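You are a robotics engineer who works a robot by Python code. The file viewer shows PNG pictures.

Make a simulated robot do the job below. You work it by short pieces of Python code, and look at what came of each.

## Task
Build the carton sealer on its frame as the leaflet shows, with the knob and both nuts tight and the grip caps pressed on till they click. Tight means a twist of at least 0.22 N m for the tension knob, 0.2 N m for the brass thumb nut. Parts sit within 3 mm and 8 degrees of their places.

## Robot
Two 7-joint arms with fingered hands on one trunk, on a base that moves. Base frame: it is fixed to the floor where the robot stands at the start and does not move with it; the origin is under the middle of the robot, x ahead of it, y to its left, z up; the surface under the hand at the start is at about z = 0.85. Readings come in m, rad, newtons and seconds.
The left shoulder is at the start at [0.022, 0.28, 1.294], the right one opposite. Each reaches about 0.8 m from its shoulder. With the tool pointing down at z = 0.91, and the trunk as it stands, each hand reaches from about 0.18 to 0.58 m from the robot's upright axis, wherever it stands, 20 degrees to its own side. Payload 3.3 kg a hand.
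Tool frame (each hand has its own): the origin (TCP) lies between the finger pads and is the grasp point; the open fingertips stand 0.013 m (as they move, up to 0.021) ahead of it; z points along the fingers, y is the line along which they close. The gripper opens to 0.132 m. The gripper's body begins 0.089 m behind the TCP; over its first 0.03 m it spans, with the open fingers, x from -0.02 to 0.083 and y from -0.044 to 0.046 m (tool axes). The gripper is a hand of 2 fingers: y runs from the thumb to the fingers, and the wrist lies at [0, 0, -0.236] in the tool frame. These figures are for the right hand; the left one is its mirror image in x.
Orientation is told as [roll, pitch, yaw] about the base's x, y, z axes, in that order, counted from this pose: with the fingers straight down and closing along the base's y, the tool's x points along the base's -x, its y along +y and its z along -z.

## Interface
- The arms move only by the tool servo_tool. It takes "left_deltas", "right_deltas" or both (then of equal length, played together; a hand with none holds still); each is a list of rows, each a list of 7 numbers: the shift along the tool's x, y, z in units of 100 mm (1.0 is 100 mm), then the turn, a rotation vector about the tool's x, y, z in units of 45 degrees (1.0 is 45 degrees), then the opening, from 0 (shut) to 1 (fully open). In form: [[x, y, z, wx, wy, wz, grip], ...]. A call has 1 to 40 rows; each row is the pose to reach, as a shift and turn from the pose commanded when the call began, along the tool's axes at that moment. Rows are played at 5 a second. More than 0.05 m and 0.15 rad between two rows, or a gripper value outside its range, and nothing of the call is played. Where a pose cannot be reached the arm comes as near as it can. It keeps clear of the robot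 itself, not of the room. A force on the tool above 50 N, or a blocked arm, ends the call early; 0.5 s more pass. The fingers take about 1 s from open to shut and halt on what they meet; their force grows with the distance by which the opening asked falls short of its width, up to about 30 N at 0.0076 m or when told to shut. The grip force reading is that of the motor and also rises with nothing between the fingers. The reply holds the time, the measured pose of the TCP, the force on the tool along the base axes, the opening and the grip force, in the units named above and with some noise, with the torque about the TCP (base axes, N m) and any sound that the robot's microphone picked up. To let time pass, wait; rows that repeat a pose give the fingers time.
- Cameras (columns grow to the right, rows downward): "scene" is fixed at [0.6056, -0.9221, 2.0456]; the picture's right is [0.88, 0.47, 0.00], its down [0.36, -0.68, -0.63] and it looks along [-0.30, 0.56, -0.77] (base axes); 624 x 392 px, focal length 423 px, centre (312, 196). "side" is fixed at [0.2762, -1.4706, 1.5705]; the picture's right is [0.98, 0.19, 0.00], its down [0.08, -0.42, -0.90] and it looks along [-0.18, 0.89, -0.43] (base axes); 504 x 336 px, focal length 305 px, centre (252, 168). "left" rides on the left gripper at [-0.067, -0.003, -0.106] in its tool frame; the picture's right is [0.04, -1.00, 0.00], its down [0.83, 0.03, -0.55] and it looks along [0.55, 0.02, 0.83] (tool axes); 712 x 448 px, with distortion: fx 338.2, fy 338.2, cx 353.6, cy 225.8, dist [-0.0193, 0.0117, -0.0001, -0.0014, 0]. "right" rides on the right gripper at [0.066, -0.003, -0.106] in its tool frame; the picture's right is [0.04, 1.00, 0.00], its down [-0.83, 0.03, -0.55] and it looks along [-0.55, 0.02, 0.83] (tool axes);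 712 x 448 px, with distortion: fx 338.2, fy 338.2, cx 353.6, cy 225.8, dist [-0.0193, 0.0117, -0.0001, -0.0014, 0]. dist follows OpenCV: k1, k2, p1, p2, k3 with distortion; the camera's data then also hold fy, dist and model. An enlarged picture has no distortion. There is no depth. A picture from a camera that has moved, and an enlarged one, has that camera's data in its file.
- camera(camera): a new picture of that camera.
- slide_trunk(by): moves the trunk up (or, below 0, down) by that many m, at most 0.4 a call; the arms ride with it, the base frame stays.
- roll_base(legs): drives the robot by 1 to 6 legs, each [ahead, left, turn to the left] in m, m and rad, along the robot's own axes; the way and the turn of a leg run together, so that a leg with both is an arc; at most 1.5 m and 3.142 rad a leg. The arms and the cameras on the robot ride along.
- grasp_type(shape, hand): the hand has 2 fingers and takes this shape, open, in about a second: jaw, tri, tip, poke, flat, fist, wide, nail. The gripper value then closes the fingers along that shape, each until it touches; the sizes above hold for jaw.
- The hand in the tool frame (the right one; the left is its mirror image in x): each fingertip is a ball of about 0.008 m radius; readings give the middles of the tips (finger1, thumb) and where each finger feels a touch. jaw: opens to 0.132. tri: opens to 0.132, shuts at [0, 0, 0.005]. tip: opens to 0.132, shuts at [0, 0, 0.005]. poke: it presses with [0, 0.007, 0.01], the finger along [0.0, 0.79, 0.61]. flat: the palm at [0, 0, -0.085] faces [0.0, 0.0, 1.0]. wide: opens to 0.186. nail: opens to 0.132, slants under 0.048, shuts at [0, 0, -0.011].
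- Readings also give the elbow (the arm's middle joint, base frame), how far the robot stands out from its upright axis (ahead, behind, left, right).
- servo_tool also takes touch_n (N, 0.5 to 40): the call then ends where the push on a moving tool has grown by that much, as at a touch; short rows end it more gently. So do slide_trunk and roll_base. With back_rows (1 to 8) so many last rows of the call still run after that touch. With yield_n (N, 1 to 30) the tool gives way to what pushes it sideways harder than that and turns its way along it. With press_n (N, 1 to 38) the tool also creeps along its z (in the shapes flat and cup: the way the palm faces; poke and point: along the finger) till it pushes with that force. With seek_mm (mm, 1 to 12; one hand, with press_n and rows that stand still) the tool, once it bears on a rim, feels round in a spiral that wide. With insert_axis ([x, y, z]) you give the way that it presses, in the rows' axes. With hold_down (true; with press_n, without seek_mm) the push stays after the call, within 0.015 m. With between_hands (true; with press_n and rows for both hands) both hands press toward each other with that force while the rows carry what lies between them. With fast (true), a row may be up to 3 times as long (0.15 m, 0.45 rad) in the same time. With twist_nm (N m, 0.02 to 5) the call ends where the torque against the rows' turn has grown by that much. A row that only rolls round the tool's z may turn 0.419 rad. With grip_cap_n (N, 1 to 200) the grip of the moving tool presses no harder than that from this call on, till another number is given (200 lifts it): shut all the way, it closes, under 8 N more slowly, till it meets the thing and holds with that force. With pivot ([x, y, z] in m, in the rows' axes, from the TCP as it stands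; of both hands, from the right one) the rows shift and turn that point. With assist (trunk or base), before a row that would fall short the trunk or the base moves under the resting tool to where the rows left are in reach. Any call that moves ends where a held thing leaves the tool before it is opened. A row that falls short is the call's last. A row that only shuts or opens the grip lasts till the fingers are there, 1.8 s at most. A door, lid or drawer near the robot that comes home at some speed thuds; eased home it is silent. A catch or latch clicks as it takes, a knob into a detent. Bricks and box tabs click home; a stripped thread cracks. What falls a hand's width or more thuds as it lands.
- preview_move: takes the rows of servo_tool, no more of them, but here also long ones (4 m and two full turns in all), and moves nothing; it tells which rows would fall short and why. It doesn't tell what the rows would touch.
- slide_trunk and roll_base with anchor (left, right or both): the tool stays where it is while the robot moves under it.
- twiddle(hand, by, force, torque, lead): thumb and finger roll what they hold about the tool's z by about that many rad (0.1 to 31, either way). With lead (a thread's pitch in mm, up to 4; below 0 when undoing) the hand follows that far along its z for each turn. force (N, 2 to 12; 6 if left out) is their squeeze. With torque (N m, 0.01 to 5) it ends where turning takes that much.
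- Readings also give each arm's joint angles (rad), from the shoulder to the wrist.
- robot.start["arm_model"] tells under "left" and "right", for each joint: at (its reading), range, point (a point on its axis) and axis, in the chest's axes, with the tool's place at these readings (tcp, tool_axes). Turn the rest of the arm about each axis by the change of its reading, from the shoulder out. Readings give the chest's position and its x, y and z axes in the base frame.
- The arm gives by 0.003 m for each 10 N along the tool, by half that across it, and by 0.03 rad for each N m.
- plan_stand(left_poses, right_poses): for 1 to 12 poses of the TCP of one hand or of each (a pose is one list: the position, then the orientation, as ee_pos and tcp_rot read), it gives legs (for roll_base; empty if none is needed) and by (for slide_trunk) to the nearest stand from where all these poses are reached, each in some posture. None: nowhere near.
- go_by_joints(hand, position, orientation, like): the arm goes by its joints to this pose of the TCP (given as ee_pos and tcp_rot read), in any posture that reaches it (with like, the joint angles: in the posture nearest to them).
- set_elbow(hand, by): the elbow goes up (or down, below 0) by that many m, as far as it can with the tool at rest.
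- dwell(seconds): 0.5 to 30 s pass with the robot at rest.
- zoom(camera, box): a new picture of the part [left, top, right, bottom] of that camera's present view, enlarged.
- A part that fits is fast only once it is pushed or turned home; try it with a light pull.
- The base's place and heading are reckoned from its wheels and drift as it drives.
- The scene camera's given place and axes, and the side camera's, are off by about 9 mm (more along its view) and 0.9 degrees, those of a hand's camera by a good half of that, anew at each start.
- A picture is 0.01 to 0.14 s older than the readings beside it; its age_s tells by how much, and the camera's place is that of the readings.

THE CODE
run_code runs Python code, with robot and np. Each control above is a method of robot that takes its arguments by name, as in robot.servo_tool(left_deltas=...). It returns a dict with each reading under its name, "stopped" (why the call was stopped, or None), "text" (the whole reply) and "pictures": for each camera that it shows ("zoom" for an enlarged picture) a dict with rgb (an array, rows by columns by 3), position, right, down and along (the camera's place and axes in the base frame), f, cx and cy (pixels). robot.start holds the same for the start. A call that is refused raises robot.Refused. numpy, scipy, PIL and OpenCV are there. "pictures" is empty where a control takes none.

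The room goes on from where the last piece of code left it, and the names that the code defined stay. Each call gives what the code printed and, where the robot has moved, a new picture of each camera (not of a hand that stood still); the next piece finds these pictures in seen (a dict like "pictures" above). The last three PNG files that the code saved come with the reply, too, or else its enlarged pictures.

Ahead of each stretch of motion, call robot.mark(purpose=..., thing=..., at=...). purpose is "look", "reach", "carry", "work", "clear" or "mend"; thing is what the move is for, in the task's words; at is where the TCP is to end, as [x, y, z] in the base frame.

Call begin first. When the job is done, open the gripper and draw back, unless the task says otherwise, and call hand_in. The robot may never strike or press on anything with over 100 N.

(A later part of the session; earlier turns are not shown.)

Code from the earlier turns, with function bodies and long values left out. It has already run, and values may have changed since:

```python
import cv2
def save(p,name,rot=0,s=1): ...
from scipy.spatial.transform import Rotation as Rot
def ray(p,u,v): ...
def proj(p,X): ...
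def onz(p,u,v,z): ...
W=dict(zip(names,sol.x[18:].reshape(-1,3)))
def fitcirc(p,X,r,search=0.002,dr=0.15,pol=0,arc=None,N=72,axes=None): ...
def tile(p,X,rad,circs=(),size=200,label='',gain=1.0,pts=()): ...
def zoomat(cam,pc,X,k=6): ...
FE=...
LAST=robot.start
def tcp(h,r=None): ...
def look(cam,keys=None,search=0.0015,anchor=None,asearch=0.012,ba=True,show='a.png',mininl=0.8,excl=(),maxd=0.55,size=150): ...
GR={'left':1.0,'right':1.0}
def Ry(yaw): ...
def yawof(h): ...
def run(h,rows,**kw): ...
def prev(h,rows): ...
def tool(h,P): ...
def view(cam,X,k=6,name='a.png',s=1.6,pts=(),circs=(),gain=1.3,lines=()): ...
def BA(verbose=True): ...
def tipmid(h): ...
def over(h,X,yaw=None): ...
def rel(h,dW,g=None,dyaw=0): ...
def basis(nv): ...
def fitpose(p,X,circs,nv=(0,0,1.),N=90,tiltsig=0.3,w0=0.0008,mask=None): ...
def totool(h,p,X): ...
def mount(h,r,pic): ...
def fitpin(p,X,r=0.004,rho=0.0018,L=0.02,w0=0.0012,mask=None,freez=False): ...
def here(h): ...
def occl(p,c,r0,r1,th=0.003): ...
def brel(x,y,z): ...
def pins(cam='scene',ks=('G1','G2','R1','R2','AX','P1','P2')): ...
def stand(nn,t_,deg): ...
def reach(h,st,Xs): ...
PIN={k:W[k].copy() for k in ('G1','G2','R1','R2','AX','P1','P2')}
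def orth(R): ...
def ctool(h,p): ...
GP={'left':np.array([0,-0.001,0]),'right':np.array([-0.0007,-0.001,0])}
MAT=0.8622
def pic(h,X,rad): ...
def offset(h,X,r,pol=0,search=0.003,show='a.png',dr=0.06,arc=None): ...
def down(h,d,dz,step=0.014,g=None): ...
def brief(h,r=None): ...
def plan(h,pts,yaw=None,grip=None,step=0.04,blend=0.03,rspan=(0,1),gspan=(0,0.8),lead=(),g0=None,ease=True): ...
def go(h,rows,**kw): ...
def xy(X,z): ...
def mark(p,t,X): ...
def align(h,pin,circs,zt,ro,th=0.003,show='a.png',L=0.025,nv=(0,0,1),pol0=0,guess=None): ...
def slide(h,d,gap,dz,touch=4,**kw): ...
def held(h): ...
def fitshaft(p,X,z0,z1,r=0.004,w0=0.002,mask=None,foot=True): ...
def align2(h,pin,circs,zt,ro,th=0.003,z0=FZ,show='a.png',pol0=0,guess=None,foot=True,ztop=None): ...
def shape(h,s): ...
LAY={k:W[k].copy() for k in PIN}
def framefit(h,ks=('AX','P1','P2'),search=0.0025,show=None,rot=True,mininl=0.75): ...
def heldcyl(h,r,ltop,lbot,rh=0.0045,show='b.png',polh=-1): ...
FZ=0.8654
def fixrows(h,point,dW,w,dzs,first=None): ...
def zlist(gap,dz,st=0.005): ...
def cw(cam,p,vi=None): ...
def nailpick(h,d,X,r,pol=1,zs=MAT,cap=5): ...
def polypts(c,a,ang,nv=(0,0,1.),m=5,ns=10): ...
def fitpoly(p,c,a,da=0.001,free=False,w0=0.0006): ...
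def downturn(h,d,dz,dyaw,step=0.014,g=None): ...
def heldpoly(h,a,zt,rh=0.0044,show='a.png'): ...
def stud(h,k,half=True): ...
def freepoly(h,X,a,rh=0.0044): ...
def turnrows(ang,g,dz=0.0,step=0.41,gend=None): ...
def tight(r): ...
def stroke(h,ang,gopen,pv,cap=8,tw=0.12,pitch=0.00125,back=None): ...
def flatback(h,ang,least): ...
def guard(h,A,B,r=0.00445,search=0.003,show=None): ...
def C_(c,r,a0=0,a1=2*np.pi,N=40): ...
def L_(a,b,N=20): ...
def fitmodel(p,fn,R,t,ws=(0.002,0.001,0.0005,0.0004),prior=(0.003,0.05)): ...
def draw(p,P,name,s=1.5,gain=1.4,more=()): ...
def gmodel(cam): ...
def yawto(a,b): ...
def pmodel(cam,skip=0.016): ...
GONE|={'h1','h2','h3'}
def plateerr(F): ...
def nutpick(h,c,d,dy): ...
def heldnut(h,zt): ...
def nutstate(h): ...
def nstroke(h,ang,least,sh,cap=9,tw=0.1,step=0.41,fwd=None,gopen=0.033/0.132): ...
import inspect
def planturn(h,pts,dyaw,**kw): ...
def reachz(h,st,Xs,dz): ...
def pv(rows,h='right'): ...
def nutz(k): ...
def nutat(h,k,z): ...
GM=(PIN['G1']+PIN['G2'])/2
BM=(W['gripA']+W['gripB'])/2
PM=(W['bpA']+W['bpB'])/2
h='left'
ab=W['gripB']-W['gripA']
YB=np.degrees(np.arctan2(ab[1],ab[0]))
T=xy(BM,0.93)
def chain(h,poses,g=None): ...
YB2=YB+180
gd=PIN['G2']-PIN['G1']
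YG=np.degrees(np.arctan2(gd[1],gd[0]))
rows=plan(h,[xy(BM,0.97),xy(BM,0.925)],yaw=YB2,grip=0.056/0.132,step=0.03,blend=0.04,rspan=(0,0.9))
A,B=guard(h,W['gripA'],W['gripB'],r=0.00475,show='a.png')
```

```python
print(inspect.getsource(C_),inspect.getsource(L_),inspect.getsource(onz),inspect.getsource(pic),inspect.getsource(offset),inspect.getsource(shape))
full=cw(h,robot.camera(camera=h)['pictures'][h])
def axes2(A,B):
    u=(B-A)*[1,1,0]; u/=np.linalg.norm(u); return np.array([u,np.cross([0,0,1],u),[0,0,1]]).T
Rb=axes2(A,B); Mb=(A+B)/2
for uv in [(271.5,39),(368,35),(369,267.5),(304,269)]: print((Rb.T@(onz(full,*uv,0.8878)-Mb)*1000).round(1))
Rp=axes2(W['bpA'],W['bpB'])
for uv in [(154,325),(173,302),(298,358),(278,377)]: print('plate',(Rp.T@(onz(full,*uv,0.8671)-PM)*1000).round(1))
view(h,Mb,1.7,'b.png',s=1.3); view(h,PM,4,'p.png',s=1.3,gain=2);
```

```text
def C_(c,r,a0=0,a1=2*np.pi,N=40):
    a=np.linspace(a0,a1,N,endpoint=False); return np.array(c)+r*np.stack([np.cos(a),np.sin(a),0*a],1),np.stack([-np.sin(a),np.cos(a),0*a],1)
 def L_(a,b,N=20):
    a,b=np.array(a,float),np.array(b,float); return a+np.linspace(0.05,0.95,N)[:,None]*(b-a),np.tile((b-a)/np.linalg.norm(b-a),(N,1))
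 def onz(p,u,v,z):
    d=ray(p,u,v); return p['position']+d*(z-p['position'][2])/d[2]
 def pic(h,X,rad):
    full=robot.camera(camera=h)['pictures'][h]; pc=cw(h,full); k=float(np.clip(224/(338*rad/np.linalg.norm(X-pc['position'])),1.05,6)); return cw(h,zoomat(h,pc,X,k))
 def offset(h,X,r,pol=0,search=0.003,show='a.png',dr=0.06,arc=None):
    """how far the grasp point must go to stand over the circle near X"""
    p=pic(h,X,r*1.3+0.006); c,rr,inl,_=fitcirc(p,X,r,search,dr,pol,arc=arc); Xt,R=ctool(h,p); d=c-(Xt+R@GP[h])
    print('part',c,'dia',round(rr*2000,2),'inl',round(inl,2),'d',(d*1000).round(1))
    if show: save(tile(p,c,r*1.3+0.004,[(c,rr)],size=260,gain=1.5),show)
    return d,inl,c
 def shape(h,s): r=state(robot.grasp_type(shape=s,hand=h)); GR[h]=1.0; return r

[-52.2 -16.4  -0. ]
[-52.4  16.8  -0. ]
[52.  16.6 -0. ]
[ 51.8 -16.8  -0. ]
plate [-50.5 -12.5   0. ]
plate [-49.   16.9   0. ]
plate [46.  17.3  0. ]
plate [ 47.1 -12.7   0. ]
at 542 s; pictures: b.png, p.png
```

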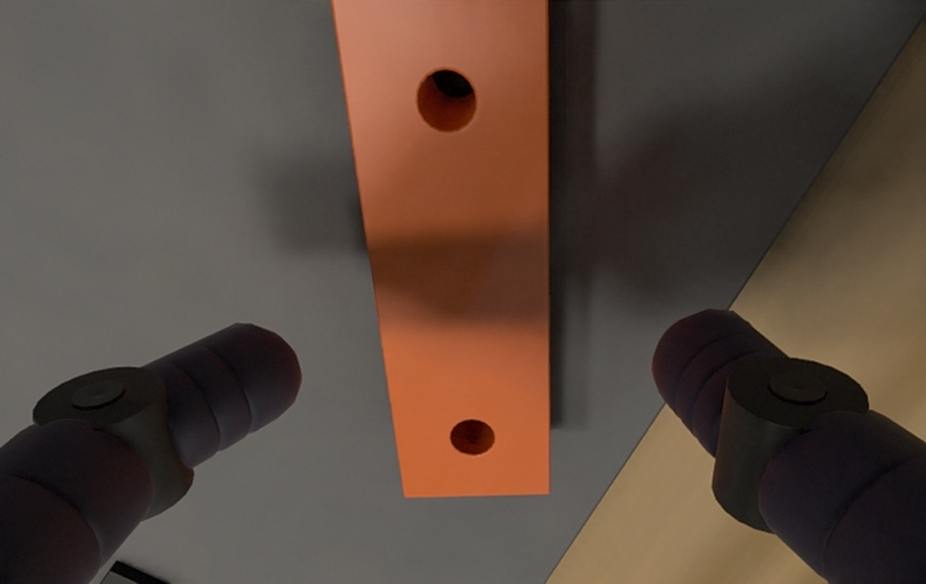

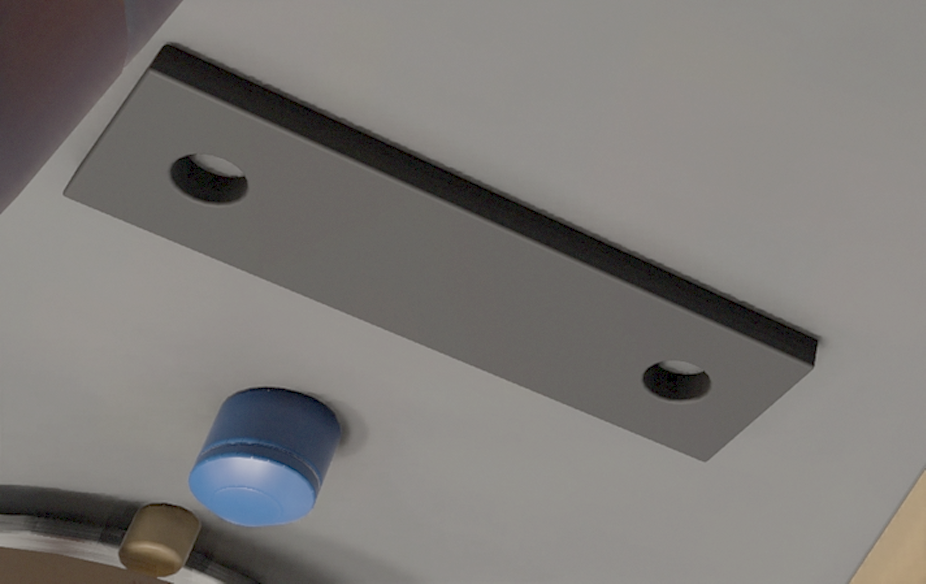

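```python
def barmodel(a,b,rh,gap=0.016):
    def fn(cam):
        ps=[C_([-0.035,0,0],rh,N=36),C_([0.035,0,0],rh,N=36),L_([-a,-b,0],[-a,b,0],16),L_([a,-b,0],[a,b,0],16)]
        for s in(-1,1): ps+=[L_([-a,s*b,0],[-gap,s*b,0],20),L_([gap,s*b,0],[a,s*b,0],20)]
        return ps
    return fn
BLK=barmodel(0.052,0.0166,0.00498)
def barfit(h,fn,R,t,prior=(0.003,0.05),show='a.png',ws=(0.002,0.001,0.0005,0.0004),rad=0.056):
    p=pic(h,t,rad); R,t,inl,P=fitmodel(p,fn,R,t,ws,prior); Xt,Rt=ctool(h,p)
    print('bar',t,'rpy',Rot.from_matrix(R).as_euler('xyz',degrees=True).round(2),'in tool',(Rt.T@(t-Xt)*1000).round(1),'inl',round(inl,2))
    if show:
        im=np.ascontiguousarray((255*(p['rgb']/255.)**(1/1.6)).astype(np.uint8))
        for q in proj(p,P)-.5: cv2.circle(im,(int(q[0]*16),int(q[1]*16)),14,(0,255,0),-1,cv2.LINE_AA,4)
        save(im,show)
    return p,R,t,Xt,Rt
p,Rb,Mb,Xt,Rt=barfit(h,BLK,Rb,Mb,prior=(0.002,0.01),show=None)
d=Mb-(Xt+Rt@GP[h]); dy=np.degrees(yawto(Rt[:,0],Rb[:,0])); dy=(dy+90)%180-90; print(d*1000,dy)
assert abs(dy)<4 and np.linalg.norm(d[:2])<0.007
rows=downturn(h,d,0.8845-tcp(h)[0][2],dy,g=0.05/0.132); last=rows[-1]
run(h,rows)
p,Rb,Mb,Xt,Rt=barfit(h,BLK,Rb,Mb,prior=(0.002,0.01)); d=Mb-(Xt+Rt@GP[h]); print(d*1000)
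```

```text
bar [0.6657 0.3625 0.89  ] rpy [ -0.4    1.13 -56.15] in tool [ 0.2  3.4 34. ] inl 0.88
[ -3.3642  -2.5116 -34.0587] -0.13748097190232045
t=543.0 left W[0.665  0.362  0.8848] rpy[ -0.3   0.1 124.1] F[-0.1, -0.1, 0.5] T[-0.01, -0.02, -0.02] w=0.0509 gf=0.1 stop=None {}
bar [0.6644 0.362  0.8902] rpy [ -0.33   0.87 -56.12] in tool [-0.1 -1.3 -5.4] inl 0.91
[0.2079 0.2508 5.4064]
at 543 s; pictures: scene, left, side, a.png
```

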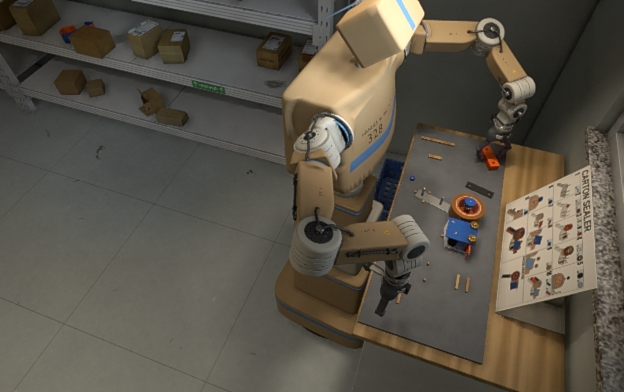

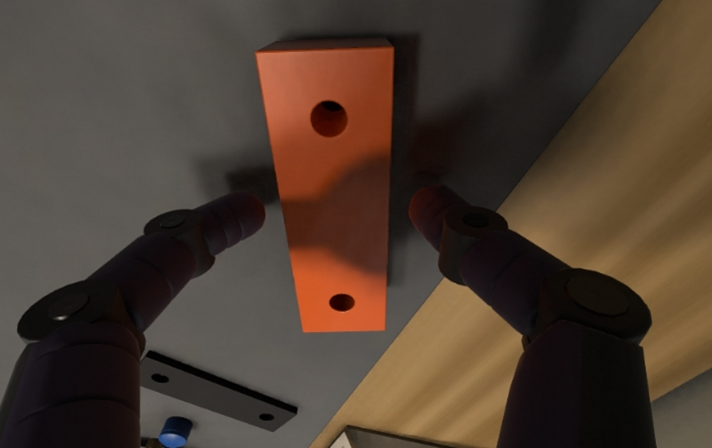

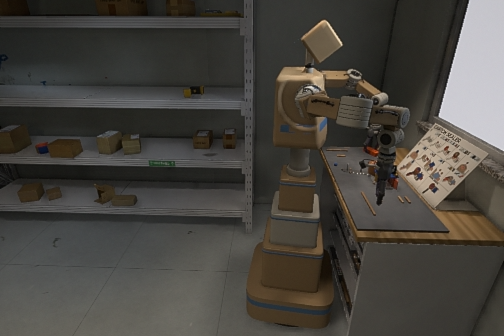

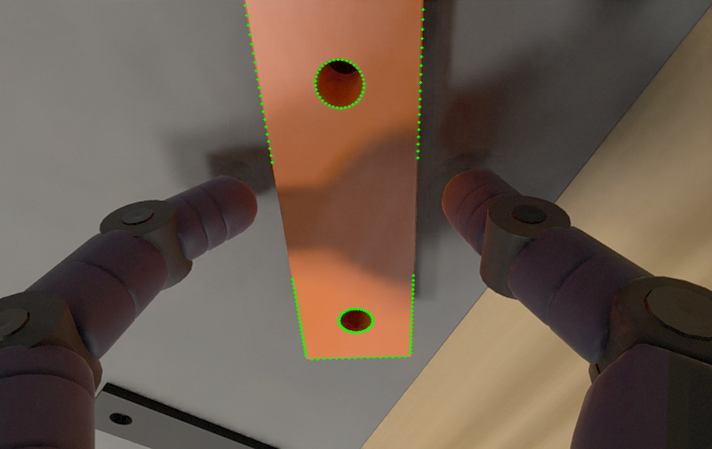

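```python
run(h,[rel(h,[0,0,0],0.04/0.132)]+[rel(h,[0,0,0],0.0)]*3,grip_cap_n=22); assert held(h)
p,Rb,Mb,Xt,Rt=barfit(h,BLK,Rb,Mb,prior=(0.002,0.02),show=None)
LB=tcp(h)[0][2]-MAT; RB0=Rt.T@Rb; TB0=Rt.T@(Mb-Xt); print(LB,TB0)
for k in('gripA','gripB'): GONE.add(k)
X0=tcp(h)[0]; gl=np.array([-gd[1],gd[0],0]); gl/=np.linalg.norm(gl)
T=xy(GM,0.9051+0.012+LB)+gl*0.028
rows=plan(h,[xy(X0,0.935),xy(T,0.952)+gl*0.04,T],yaw=YG+180,step=0.032,blend=0.05,rspan=(0.1,0.85),lead=(0.005,0.016)); print(len(rows),pv(rows,h))
mark('carry','grip block',xy(GM,FZ+LB))
go(h,rows); assert held(h)
look(h,show='b.png')
Xt,Rt=ctool(h,here(h)); p,Rb,Mb,Xt,Rt=barfit(h,BLK,Rt@RB0,Xt+Rt@TB0,prior=(0.002,0.05),ws=(0.003,0.0015,0.0007,0.0004))
```

```text
t=544.8 left W[0.6648 0.362  0.8847] rpy[ -0.3   0.1 124.1] F[0.6, 0.0, -0.5] T[-0.04, 0.01, 0.02] w=0.0319 gf=22.4 stop=None {'left_mean force': [-0.23, 0.0, 0.24], 'left_touch': [[-0.0003, 0.017, 0.0034], [0.0002, -0.0165, 0.0046]]}
bar [0.6633 0.3613 0.8907] rpy [  0.05   1.03 -56.1 ] in tool [ 0.  -0.2 -6. ] inl 0.9
0.022516382979410388 [ 0.     -0.0002 -0.006 ]
13 ok
t=548.5 left W[0.5392 0.1037 0.9413] rpy[  0.1   0.  173.4] F[0.3, 0.4, -0.3] T[-0.03, 0.0, 0.03] w=0.0319 gf=21.7 stop=None {'left_touch': [[0.0002, 0.0176, 0.0041], [0.0005, -0.0174, 0.0036]]}
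left view 35 ['pg3']
BA med 0.25 out [] drift [-3.5 -1.5  0.   0.  -0.   0.3] view [ 0.3 -0.2  0.1 -0.2 -0.4  0.1]
bar [0.5404 0.1029 0.9477] rpy [-0.86  0.92 -6.48] in tool [ 0.4  0.  -5.9] inl 0.89
at 549 s; pictures: scene, left, side, b.png, a.png
```

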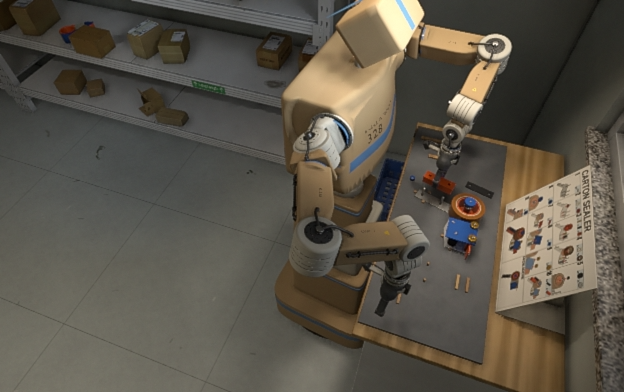

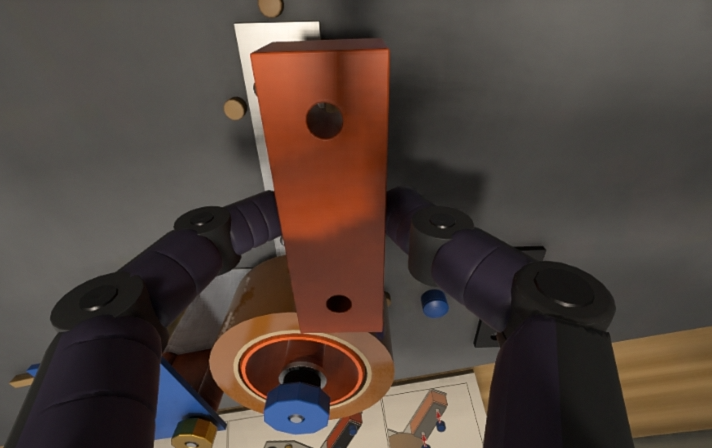

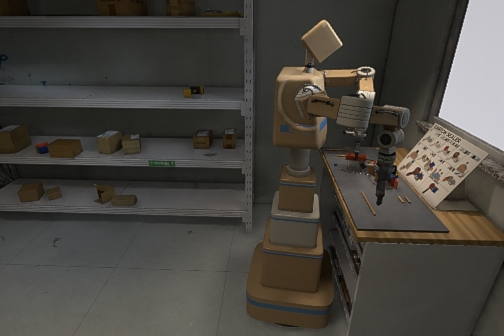

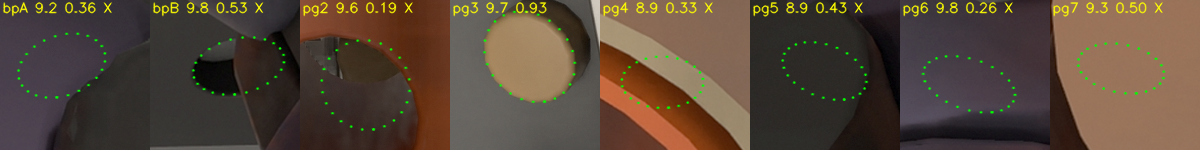

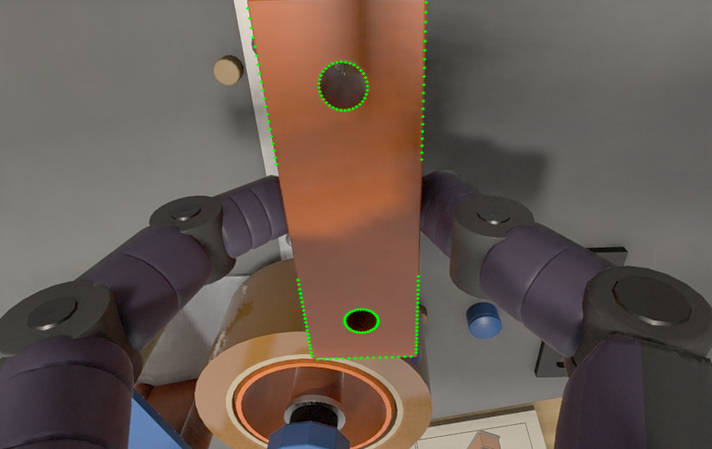

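```python
res={}
for cam,kz in(('scene',9),('side',12)):
    fl=cw(cam,robot.camera(camera=cam)['pictures'][cam]); Xc=(xy(GM,0.9)+Mb)/2
    p=cw(cam,zoomat(cam,fl,Xc,6))
    pins=[fitpin(p,PIN[k],L=0.03,w0=0.002) for k in('G1','G2')]
    R_,t_,inl,P=fitmodel(p,BLK,Rb,Mb,ws=(0.003,0.002,0.0012),prior=(0.002,0.01))
    print(cam,'pins',[((a-PIN[k])*1000).round(1).tolist()+[round(b,2)] for (a,b),k in zip(pins,('G1','G2'))],'block',((t_-Mb)*1000).round(1),Rot.from_matrix(R_).as_euler('xyz',degrees=True).round(2),round(inl,2))
    view(cam,Xc,kz,cam+'.png',gain=1.6,circs=[(PIN['G1'],0.0023),(PIN['G2'],0.0023),(Mb+Rb@[0.035,0,0],0.005),(Mb-Rb@[0.035,0,0],0.005)],lines=[(Mb+Rb@[-0.052,s*0.0166,0],Mb+Rb@[0.052,s*0.0166,0]) for s in(-1,1)])
for k,X,r_ in (('pg3',W['pg3'],FE['pg3'][0]),('pg1',W['pg1'],FE['pg1'][0]),('AX',PIN['AX'],0.003)):
    try:
        q=pic(h,X,0.012); c_,rr,inl,_=fitcirc(q,X,r_,0.0025,0.06,0); print(k,((c_-X)*1000).round(1),round(rr*2000,2),round(inl,2))
    except Exception as e: print(k,e)
print(PIN['G1'],PIN['G2'],LAY['G1'],LAY['G2'])
for cam in('scene','side'): view(cam,Xc,9 if cam=='scene' else 12,cam+'.png',gain=1.6,circs=[(PIN['G1'],0.0023),(PIN['G2'],0.0023),(Mb+Rb@[0.035,0,0],0.005),(Mb-Rb@[0.035,0,0],0.005)],lines=[(Mb+Rb@[-0.052,s*0.0166,0],Mb+Rb@[0.052,s*0.0166,0]) for s in(-1,1)])
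```

```text
scene pins [[0.7, 1.7, 0.0, 0.89], [0.8, -2.1, 0.0, 0.99]] block [ 0.9 -1.2 -0.9] [ 1.09  0.08 -6.83] 0.98
side pins [[0.0, -0.1, 0.0, 0.81], [1.4, 5.7, 0.0, 0.59]] block [ 0.6 -0.1 -1.9] [ 1.22  0.62 -6.5 ] 1.0
pg3 [-0.  0.  0.] 9.73 0.96
pg1 [-0.3 -0.   0. ] 9.79 0.57
AX [0.9 0.1 0. ] 6.03 0.93
[0.5025 0.0788 0.9051] [0.5722 0.071  0.9051] [0.5023 0.0788 0.9051] [0.572  0.0706 0.9051]
at 549 s; pictures: scene.png, side.png
```

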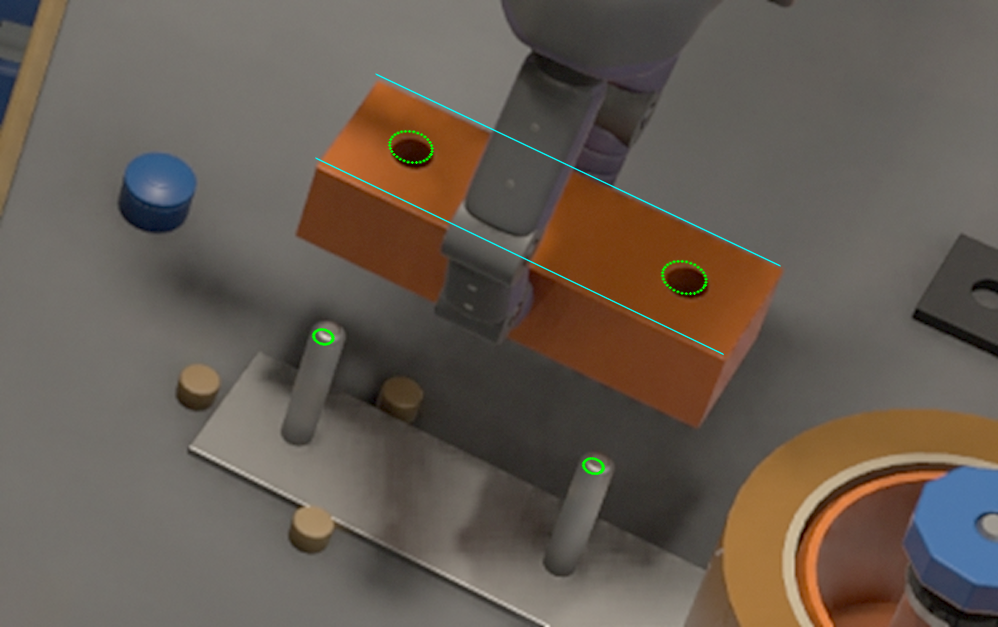

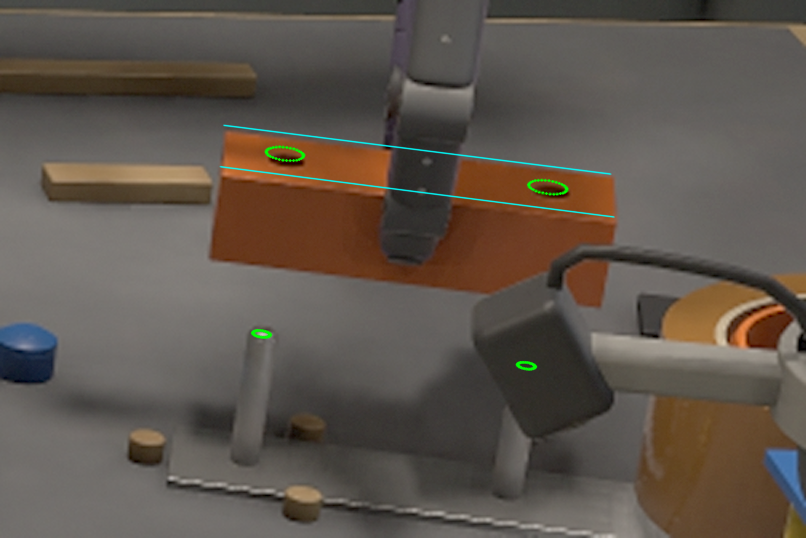

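```python
GMt=(PIN['G1']+PIN['G2'])/2+[0.0005,0,0]; Mt=Mb+[0.0009,-0.0003,-0.0019]; dW=(GMt-Mt)*[1,1,0]; gap=tcp(h)[0][2]-LB-0.9051; print(dW,gap)
rows=[rel(h,dW*a+[0,0,-(gap-0.003)*b]) for a,b in((0.25,0.05),(0.65,0.25),(0.92,0.65),(1,1))]
run(h,rows)
Xt,Rt=ctool(h,here(h)); p,Rb,Mb,Xt,Rt=barfit(h,BLK,Rt@RB0,Xt+Rt@TB0,prior=(0.002,0.05),show=None); Mt=Mb+[0.0009,-0.0003,-0.0019]; print('d',((GMt-Mt)*1000).round(1))
for k,X,r_ in (('pg3',W['pg3'],FE['pg3'][0]),('pg2',W['pg2'],FE['pg2'][0]),('AX',PIN['AX'],0.003)):
    q=pic(h,X,0.012); c_,rr,inl,_=fitcirc(q,X,r_,0.0025,0.06,0); print(k,((c_-X)*1000).round(1),round(rr*2000,2),round(inl,2))
for cam in('scene','side'):
    fl=cw(cam,robot.camera(camera=cam)['pictures'][cam]); Xc=xy(GM,0.915); p=cw(cam,zoomat(cam,fl,Xc,6))
    R_,t_,inl,P=fitmodel(p,BLK,Rb,Mt,ws=(0.003,0.002,0.0012),prior=(0.002,0.01)); print(cam,((t_-GMt)*1000).round(1),Rot.from_matrix(R_).as_euler('xyz',degrees=True).round(2),round(inl,2))
for cam in('scene','side'): view(cam,Xc,9 if cam=='scene' else 12,cam+'.png',gain=1.6,circs=[(xy(PIN[k],Mt[2])+[0.0005,0,0],0.005) for k in('G1','G2')])
view(h,Mb-Rb@[0.035,0,0],6,'l.png',s=1,gain=2.2);
```

```text
[-0.0034 -0.0277 -0.    ] 0.013697906554626549
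t=549.6 left W[0.538  0.0747 0.931 ] rpy[ -0.1  -0.1 173.5] F[0.2, -0.7, -0.3] T[0.01, 0.0, -0.01] w=0.0319 gf=22.4 stop=None {'left_touch': [[0.0003, 0.017, 0.0033], [0.0007, -0.0169, 0.0038]]}
bar [0.5369 0.0744 0.9359] rpy [-0.41  1.27 -6.47] in tool [ 0.4  0.  -6. ] inl 0.9
d [  0.1   0.8 -28.8]
pg3 [2.6 2.6 0. ] 9.69 0.46
pg2 [-0.8  0.2  0. ] 9.15 0.51
AX [-1.1  0.6  0. ] 5.97 0.97
scene [ 0.6 -0.8 28.8] [ 1.17  0.5  -6.56] 0.99
side [ 0.3 -0.8 29.1] [ 0.14  0.28 -6.57] 0.9
at 550 s; pictures: scene, left, side, scene.png, side.png, l.png
```

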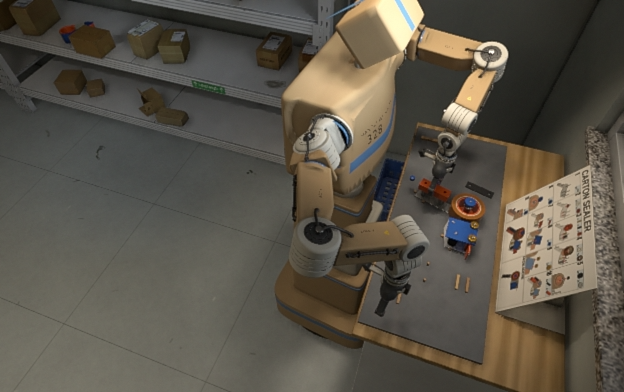

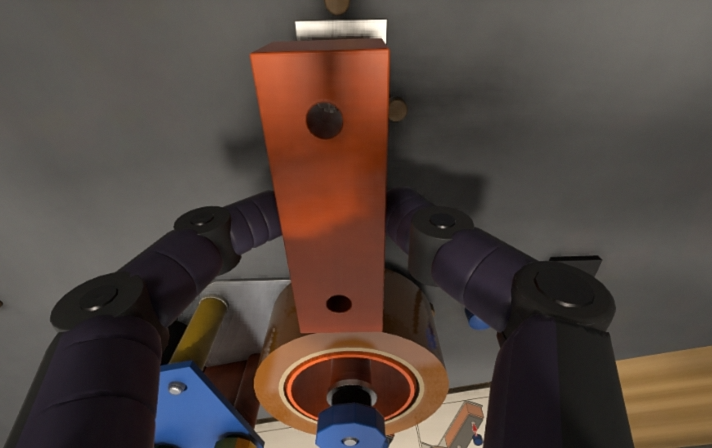

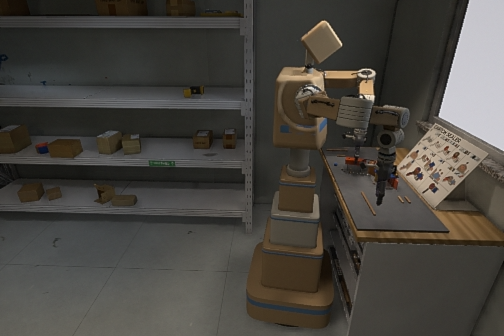

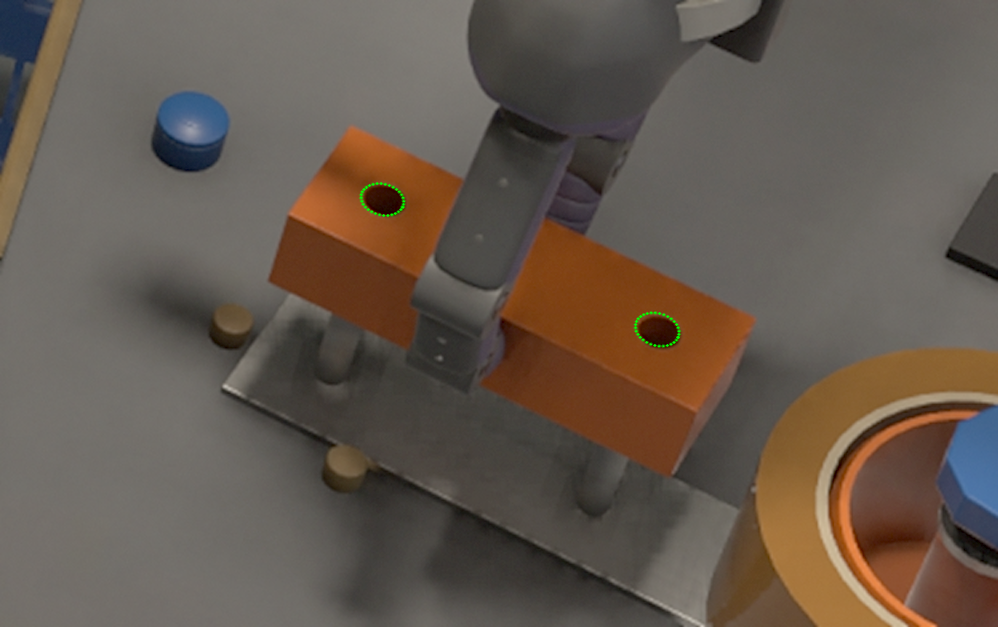

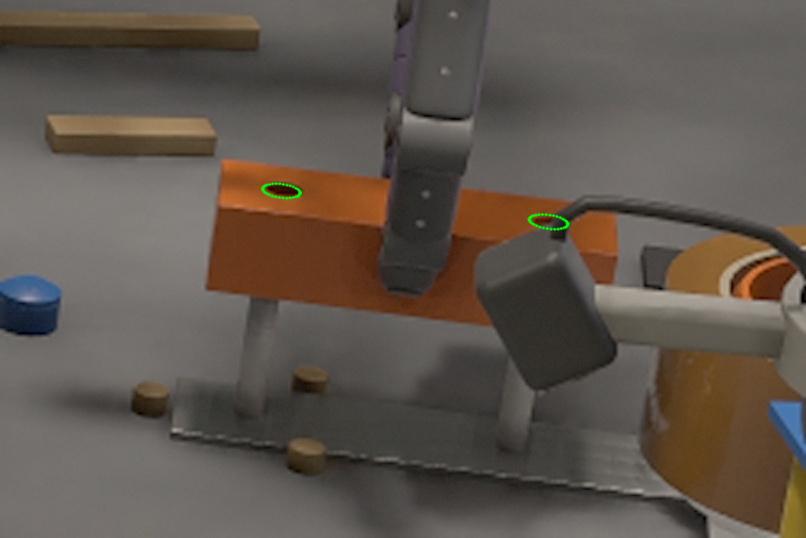

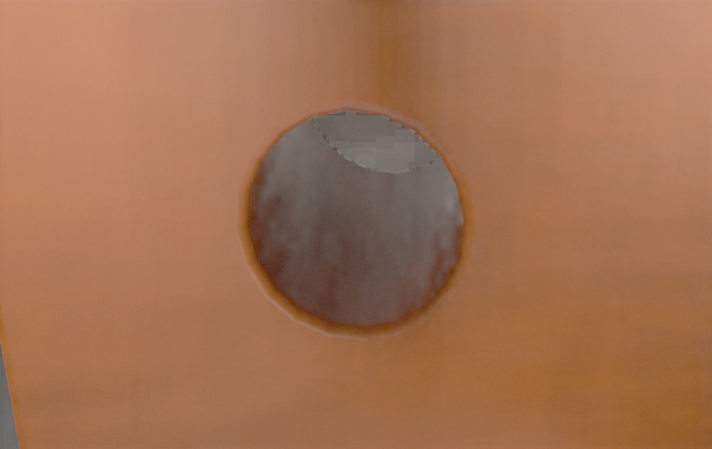

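```python
dW=np.array([-0.0006,0.0008,0]); dz=FZ+LB-tcp(h)[0][2]-0.0015; gap=tcp(h)[0][2]-LB-0.9051
zs=[-0.001]+zlist(gap+0.002,dz)[1:]; print(np.round(zs,4))
r=run(h,[rel(h,dW+[0,0,z]) for z in zs],touch_n=6)
print(tcp(h)[0][2]-LB-FZ)
```

```text
[-0.001  -0.0064 -0.0094 -0.0138 -0.0182 -0.0226 -0.027  -0.0314 -0.0358 -0.0402 -0.0446]
t=552.3 left W[0.5359 0.076  0.886 ] rpy[  0.1   0.  173.4] F[-0.5, 1.8, 2.4] T[0.0, 0.01, -0.02] w=0.0319 gf=22.1 stop=None {'left_touch': [[0.0002, 0.0166, 0.0037], [-0.0001, -0.0166, 0.0044]]}
-0.0019023438153248362
at 552 s; pictures: scene, left, side
```

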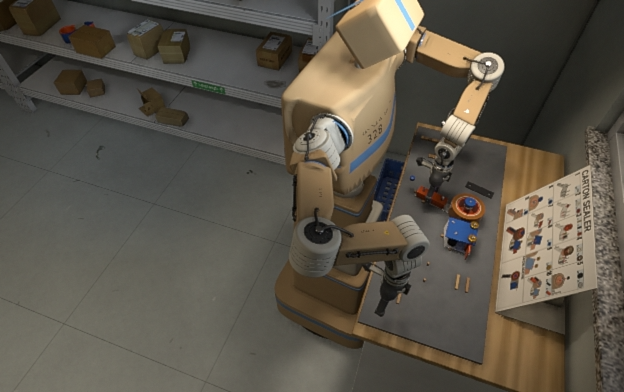

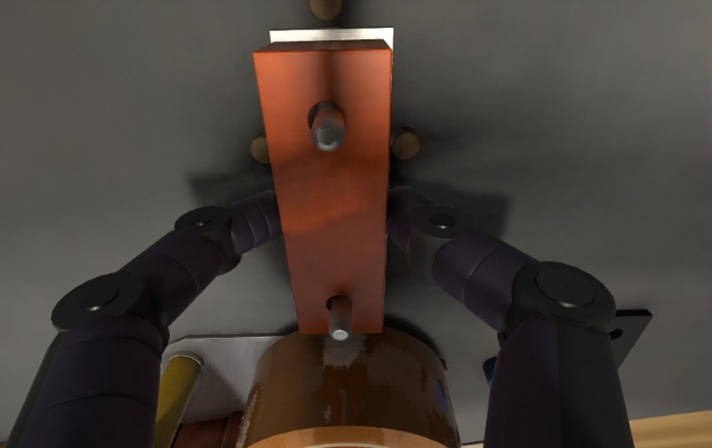

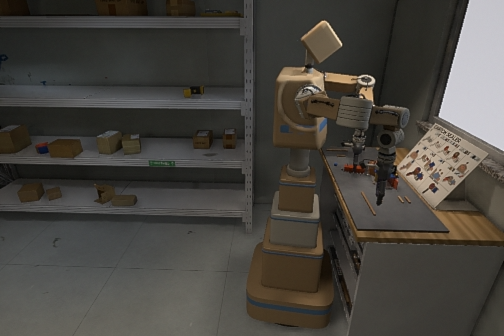

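```python
X0=tcp(h)[0]; pu=Rp[:,0]; YP=np.degrees(np.arctan2(pu[1],pu[0]))+180; T=xy(PM+pu*0.012,0.95)
rows=plan(h,[xy(X0,0.955),T],yaw=YP,grip=0.07/0.132,g0=0.046/0.132,step=0.035,blend=0.04,lead=(0,0.003,0.015),gspan=(0.3,1)); print(len(rows),pv(rows,h))
mark('clear','grip block',xy(X0,0.95))
go(h,rows,grip_cap_n=30)
mark('reach','black grip plate',xy(T,0.8585))
shape(h,'nail'); brief(h)
look(h,show='b.png')
view('scene',xy(GM,0.88),9,'scene.png',gain=1.6);
```

```text
11 ok
t=556.3 left W[0.6884 0.199  0.9492] rpy[  0.1   0.1 174.1] F[-0.3, 0.5, -0.6] T[0.0, 0.03, 0.0] w=0.0695 gf=0.1 stop=None {}
t=557.2 left W[0.6885 0.1985 0.9489] rpy[  0.1   0.1 174.1] F[-0.3, -0.2, -0.3] T[0.02, 0.0, 0.0] w=0.1312 gf=0.0 stop=None {}
left view 36 ['bpA']
BA med 0.25 out [] drift [-3.5 -0.9  0.   0.  -0.  -1.4] view [ 0.6 -0.1  0.  -0.1 -0.7  0. ]
at 557 s; pictures: scene, left, side, b.png, scene.png
```

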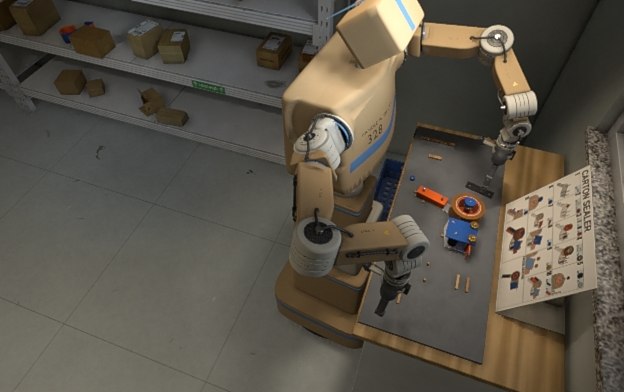

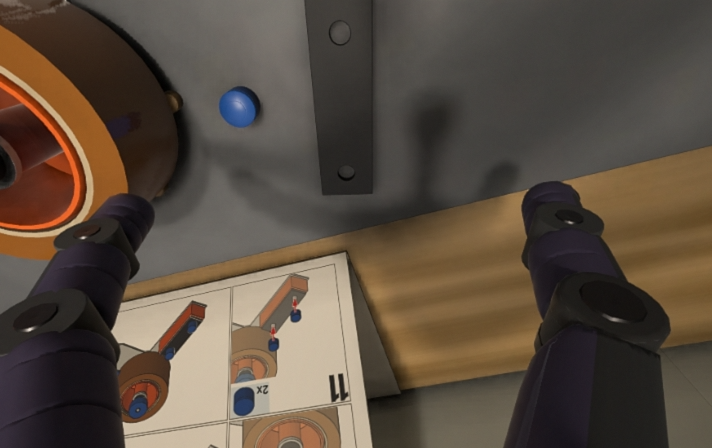

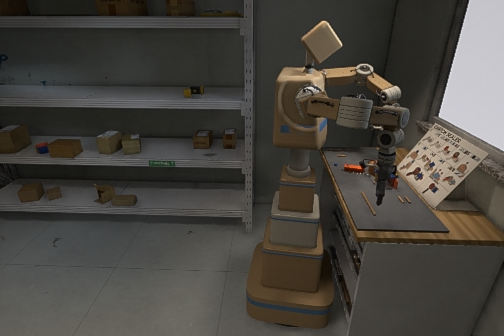

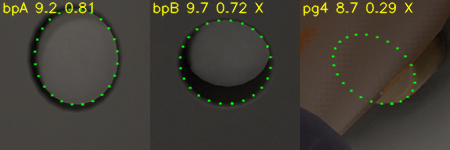

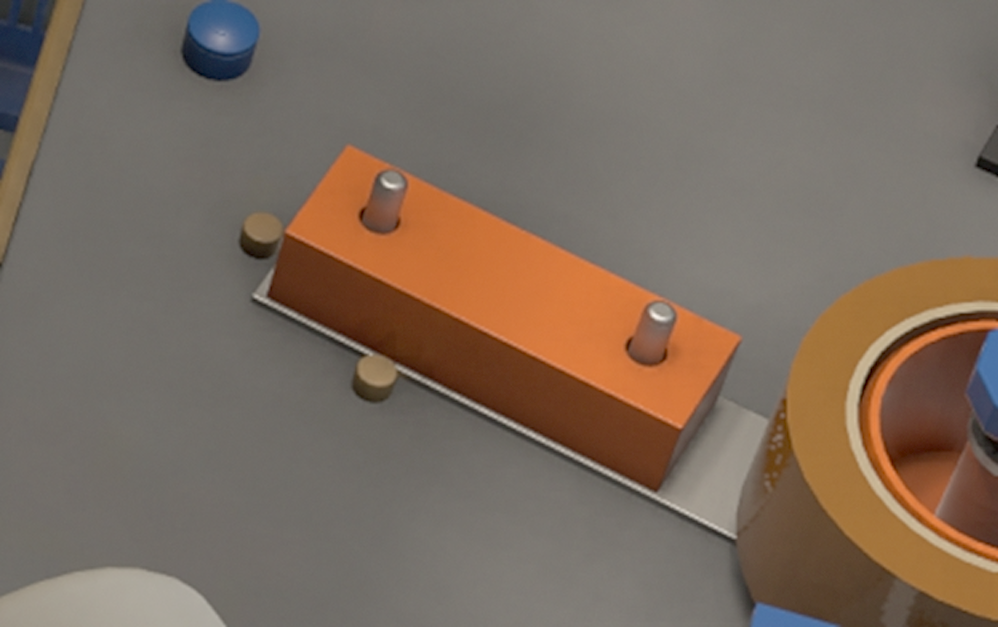

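```python
g=0.034/0.132
run(h,[rel(h,[0,0,z],gg/0.132) for z,gg in((-0.002,0.1),(-0.006,0.07),(-0.014,0.045),(-0.025,0.034),(-0.034,0.034),(-0.038,0.034))],grip_cap_n=30)
print(LAST['left_fingertips'])
PLT=barmodel(0.0478,0.015,0.0048,gap=0.012)
p,Rp,Mp,Xt,Rt=barfit(h,PLT,axes2(W['bpA'],W['bpB']),(W['bpA']+W['bpB'])/2,prior=(0.001,0.01))
Xv=tcp(h)[0]+[0,0,0.02]
ps=view('side',Xv,11,'side.png',gain=1.8); pc_=view('scene',Xv,9,'scene.png',gain=1.8)
```

```text
t=558.9 left W[0.6909 0.199  0.9118] rpy[  0.1   0.1 174. ] F[-0.3, -0.3, -0.1] T[0.01, 0.01, 0.0] w=0.0475 gf=0.1 stop=None {}
[[0.0, 0.0262, -0.0113], [0.0004, -0.0308, -0.0089]]
bar [0.6748 0.2015 0.8669] rpy [ 0.22 -2.75 -5.67] in tool [-14.6  -0.9  44.3] inl 0.83
at 559 s; pictures: scene, left, side, a.png, side.png, scene.png
```

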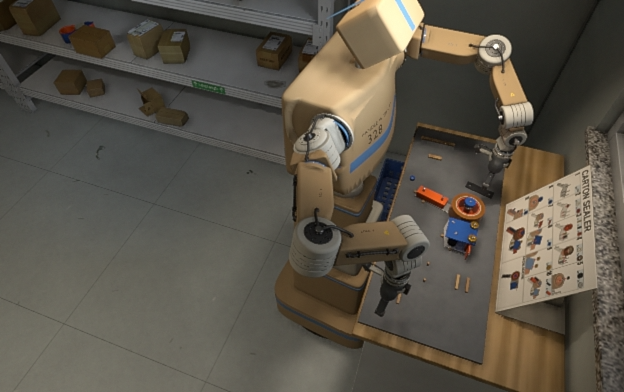

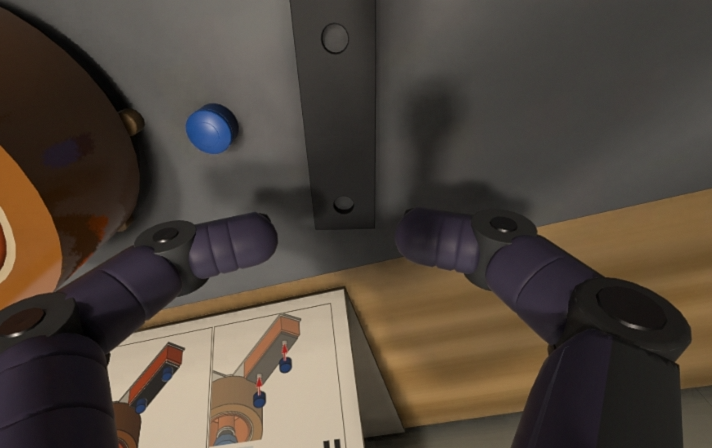

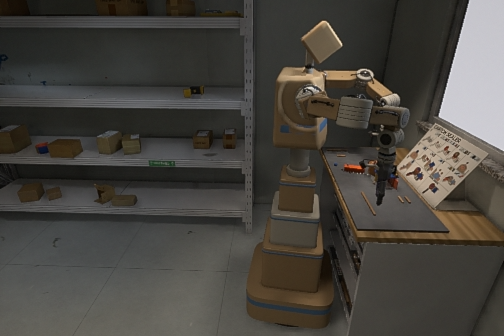

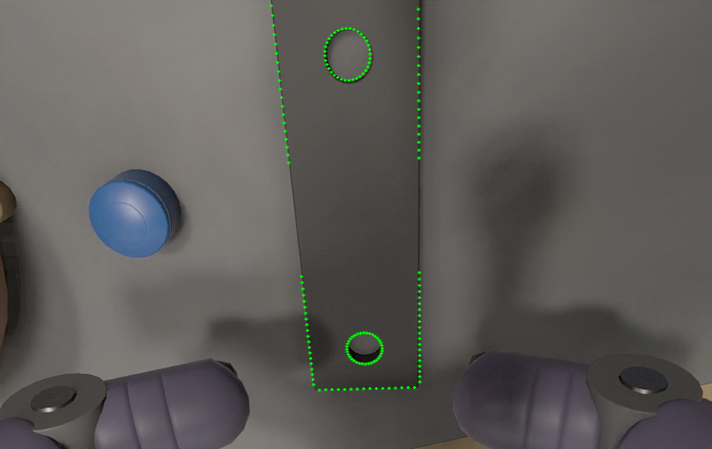

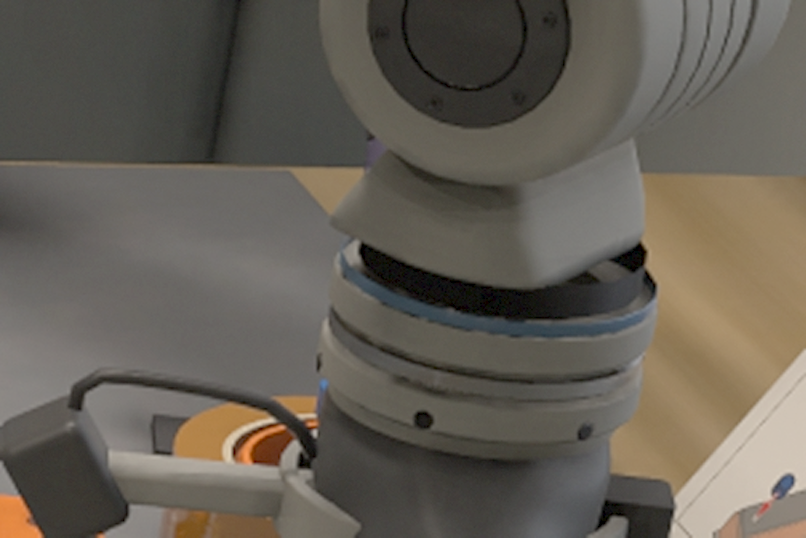

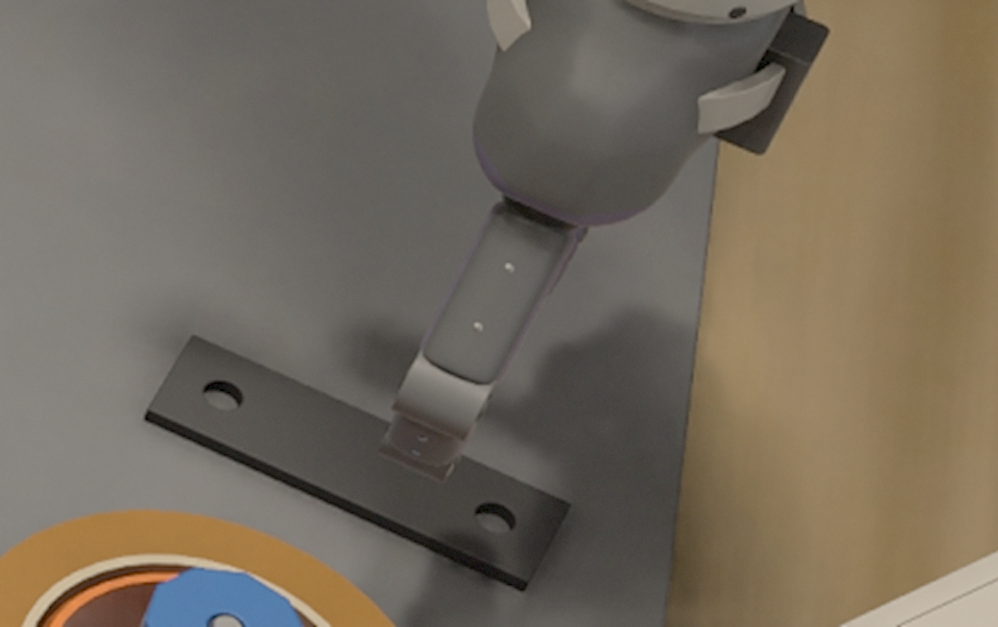

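```python
rr_=robot.camera(camera=h); print([k for k in rr_ if k!='pictures'][:12])
full=cw(h,rr_['pictures'][h]); Xt,Rt=ctool(h,full)
def intool(u,v,x):
    d=Rt.T@ray(full,u,v); o=Rt.T@(full['position']-Xt); return o+d*(x-o[0])/d[0]
for nme,uv,x in (('f1 distal',(165,237),-0.0115),('f1 mid',(22,322),-0.012),('th distal',(503,225),-0.0115),('th mid',(635,305),-0.016)): print(nme,(intool(*uv,x)*1000).round(1))
def capfit(h,X,zb=MAT,show=None,ws=(0.003,0.0015,0.0007,0.0004),prior=(0.003,0.01),R=np.eye(3),rad=0.018):
    p=pic(h,X+[0,0,0.006],rad); R,t,inl,P=fitmodel(p,CAP,R,X,ws,prior); return p,R,t,inl,P
q=pic(h,xy(W['cap2'],0.87),0.016); c2,r2,inl,_=fitcirc(q,xy(W['cap2'],0.8735),0.0092,0.004,0.08,0); print(c2,r2,inl,(Rt.T@(c2-Xt)*1000).round(1))
save(tile(q,c2,0.016,[(c2,r2)],size=400,gain=1.5),'a.png')
print('tape axis in tool',(Rt.T@(PIN['AX']-Xt)*1000).round(1))
A,B=guard(h,W['bpA'],W['bpB'],r=0.0048,show='b.png')
```

```text
['stopped', 'text', 'taken']
f1 distal [-11.5  41.7 -25.4]
f1 mid [-12.   55.7 -53.2]
th distal [-11.5 -45.3 -23.5]
th mid [-16.  -55.3 -55.6]
[0.6659 0.1479 0.8735] 0.008345147514502738 0.3333333333333333 [-17.6  53.3  37.8]
tape axis in tool [-15.4 140.3 -34.7]
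[0.6403 0.2053 0.867 ] 9.93 0.68 | [0.7098 0.1979 0.867 ] 9.84 0.76 | dist 69.91
at 559 s; pictures: a.png, b.png
```

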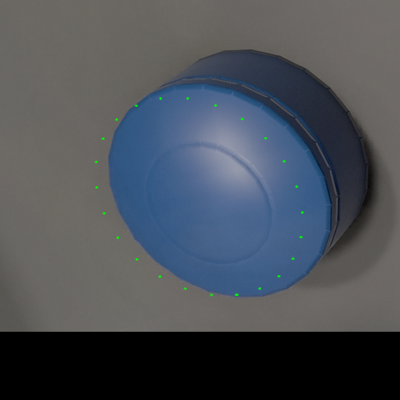

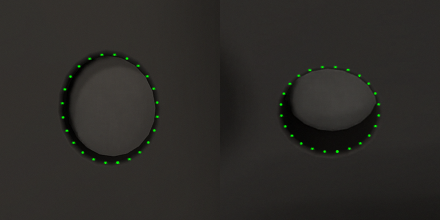

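```python
Rp=axes2(A,B); Mp=(A+B)/2; GN=np.array([0,-0.0018,0])
d=Mp+Rp[:,0]*0.009-(Xt+Rt@GN); dy=np.degrees(yawto(Rt[:,0],Rp[:,0])); dy=(dy+90)%180-90; print(d*1000,dy)
run(h,downturn(h,d,0.8615-tcp(h)[0][2],dy,g=0.030/0.132))
print(LAST['left_fingertips'])
A,B=guard(h,A,B,r=0.0049); Xt,Rt=ctool(h,here(h)); print([(Rt.T@(x-Xt)*1000).round(1) for x in(A,B)])
```

```text
[ -5.4209  -0.2822 -44.1561] 0.05464912092901386
t=560.7 left W[0.6853 0.1983 0.8606] rpy[  0.1   0.1 174. ] F[-0.6, 1.6, 0.7] T[-0.03, 0.02, -0.03] w=0.03 gf=0.1 stop=None {}
[[0.0002, 0.0235, -0.0109], [-0.0003, -0.0232, -0.011]]
[0.6406 0.2051 0.867 ] 9.94 0.69 | [0.7114 0.1975 0.867 ] 10.48 0.71 | dist 71.2
[array([-43.1,  -1.3,  -5.7]), array([28.1, -1.4, -5.6])]
at 561 s; pictures: scene, left, side, 1462_zoom.png, 1464_zoom.png
```

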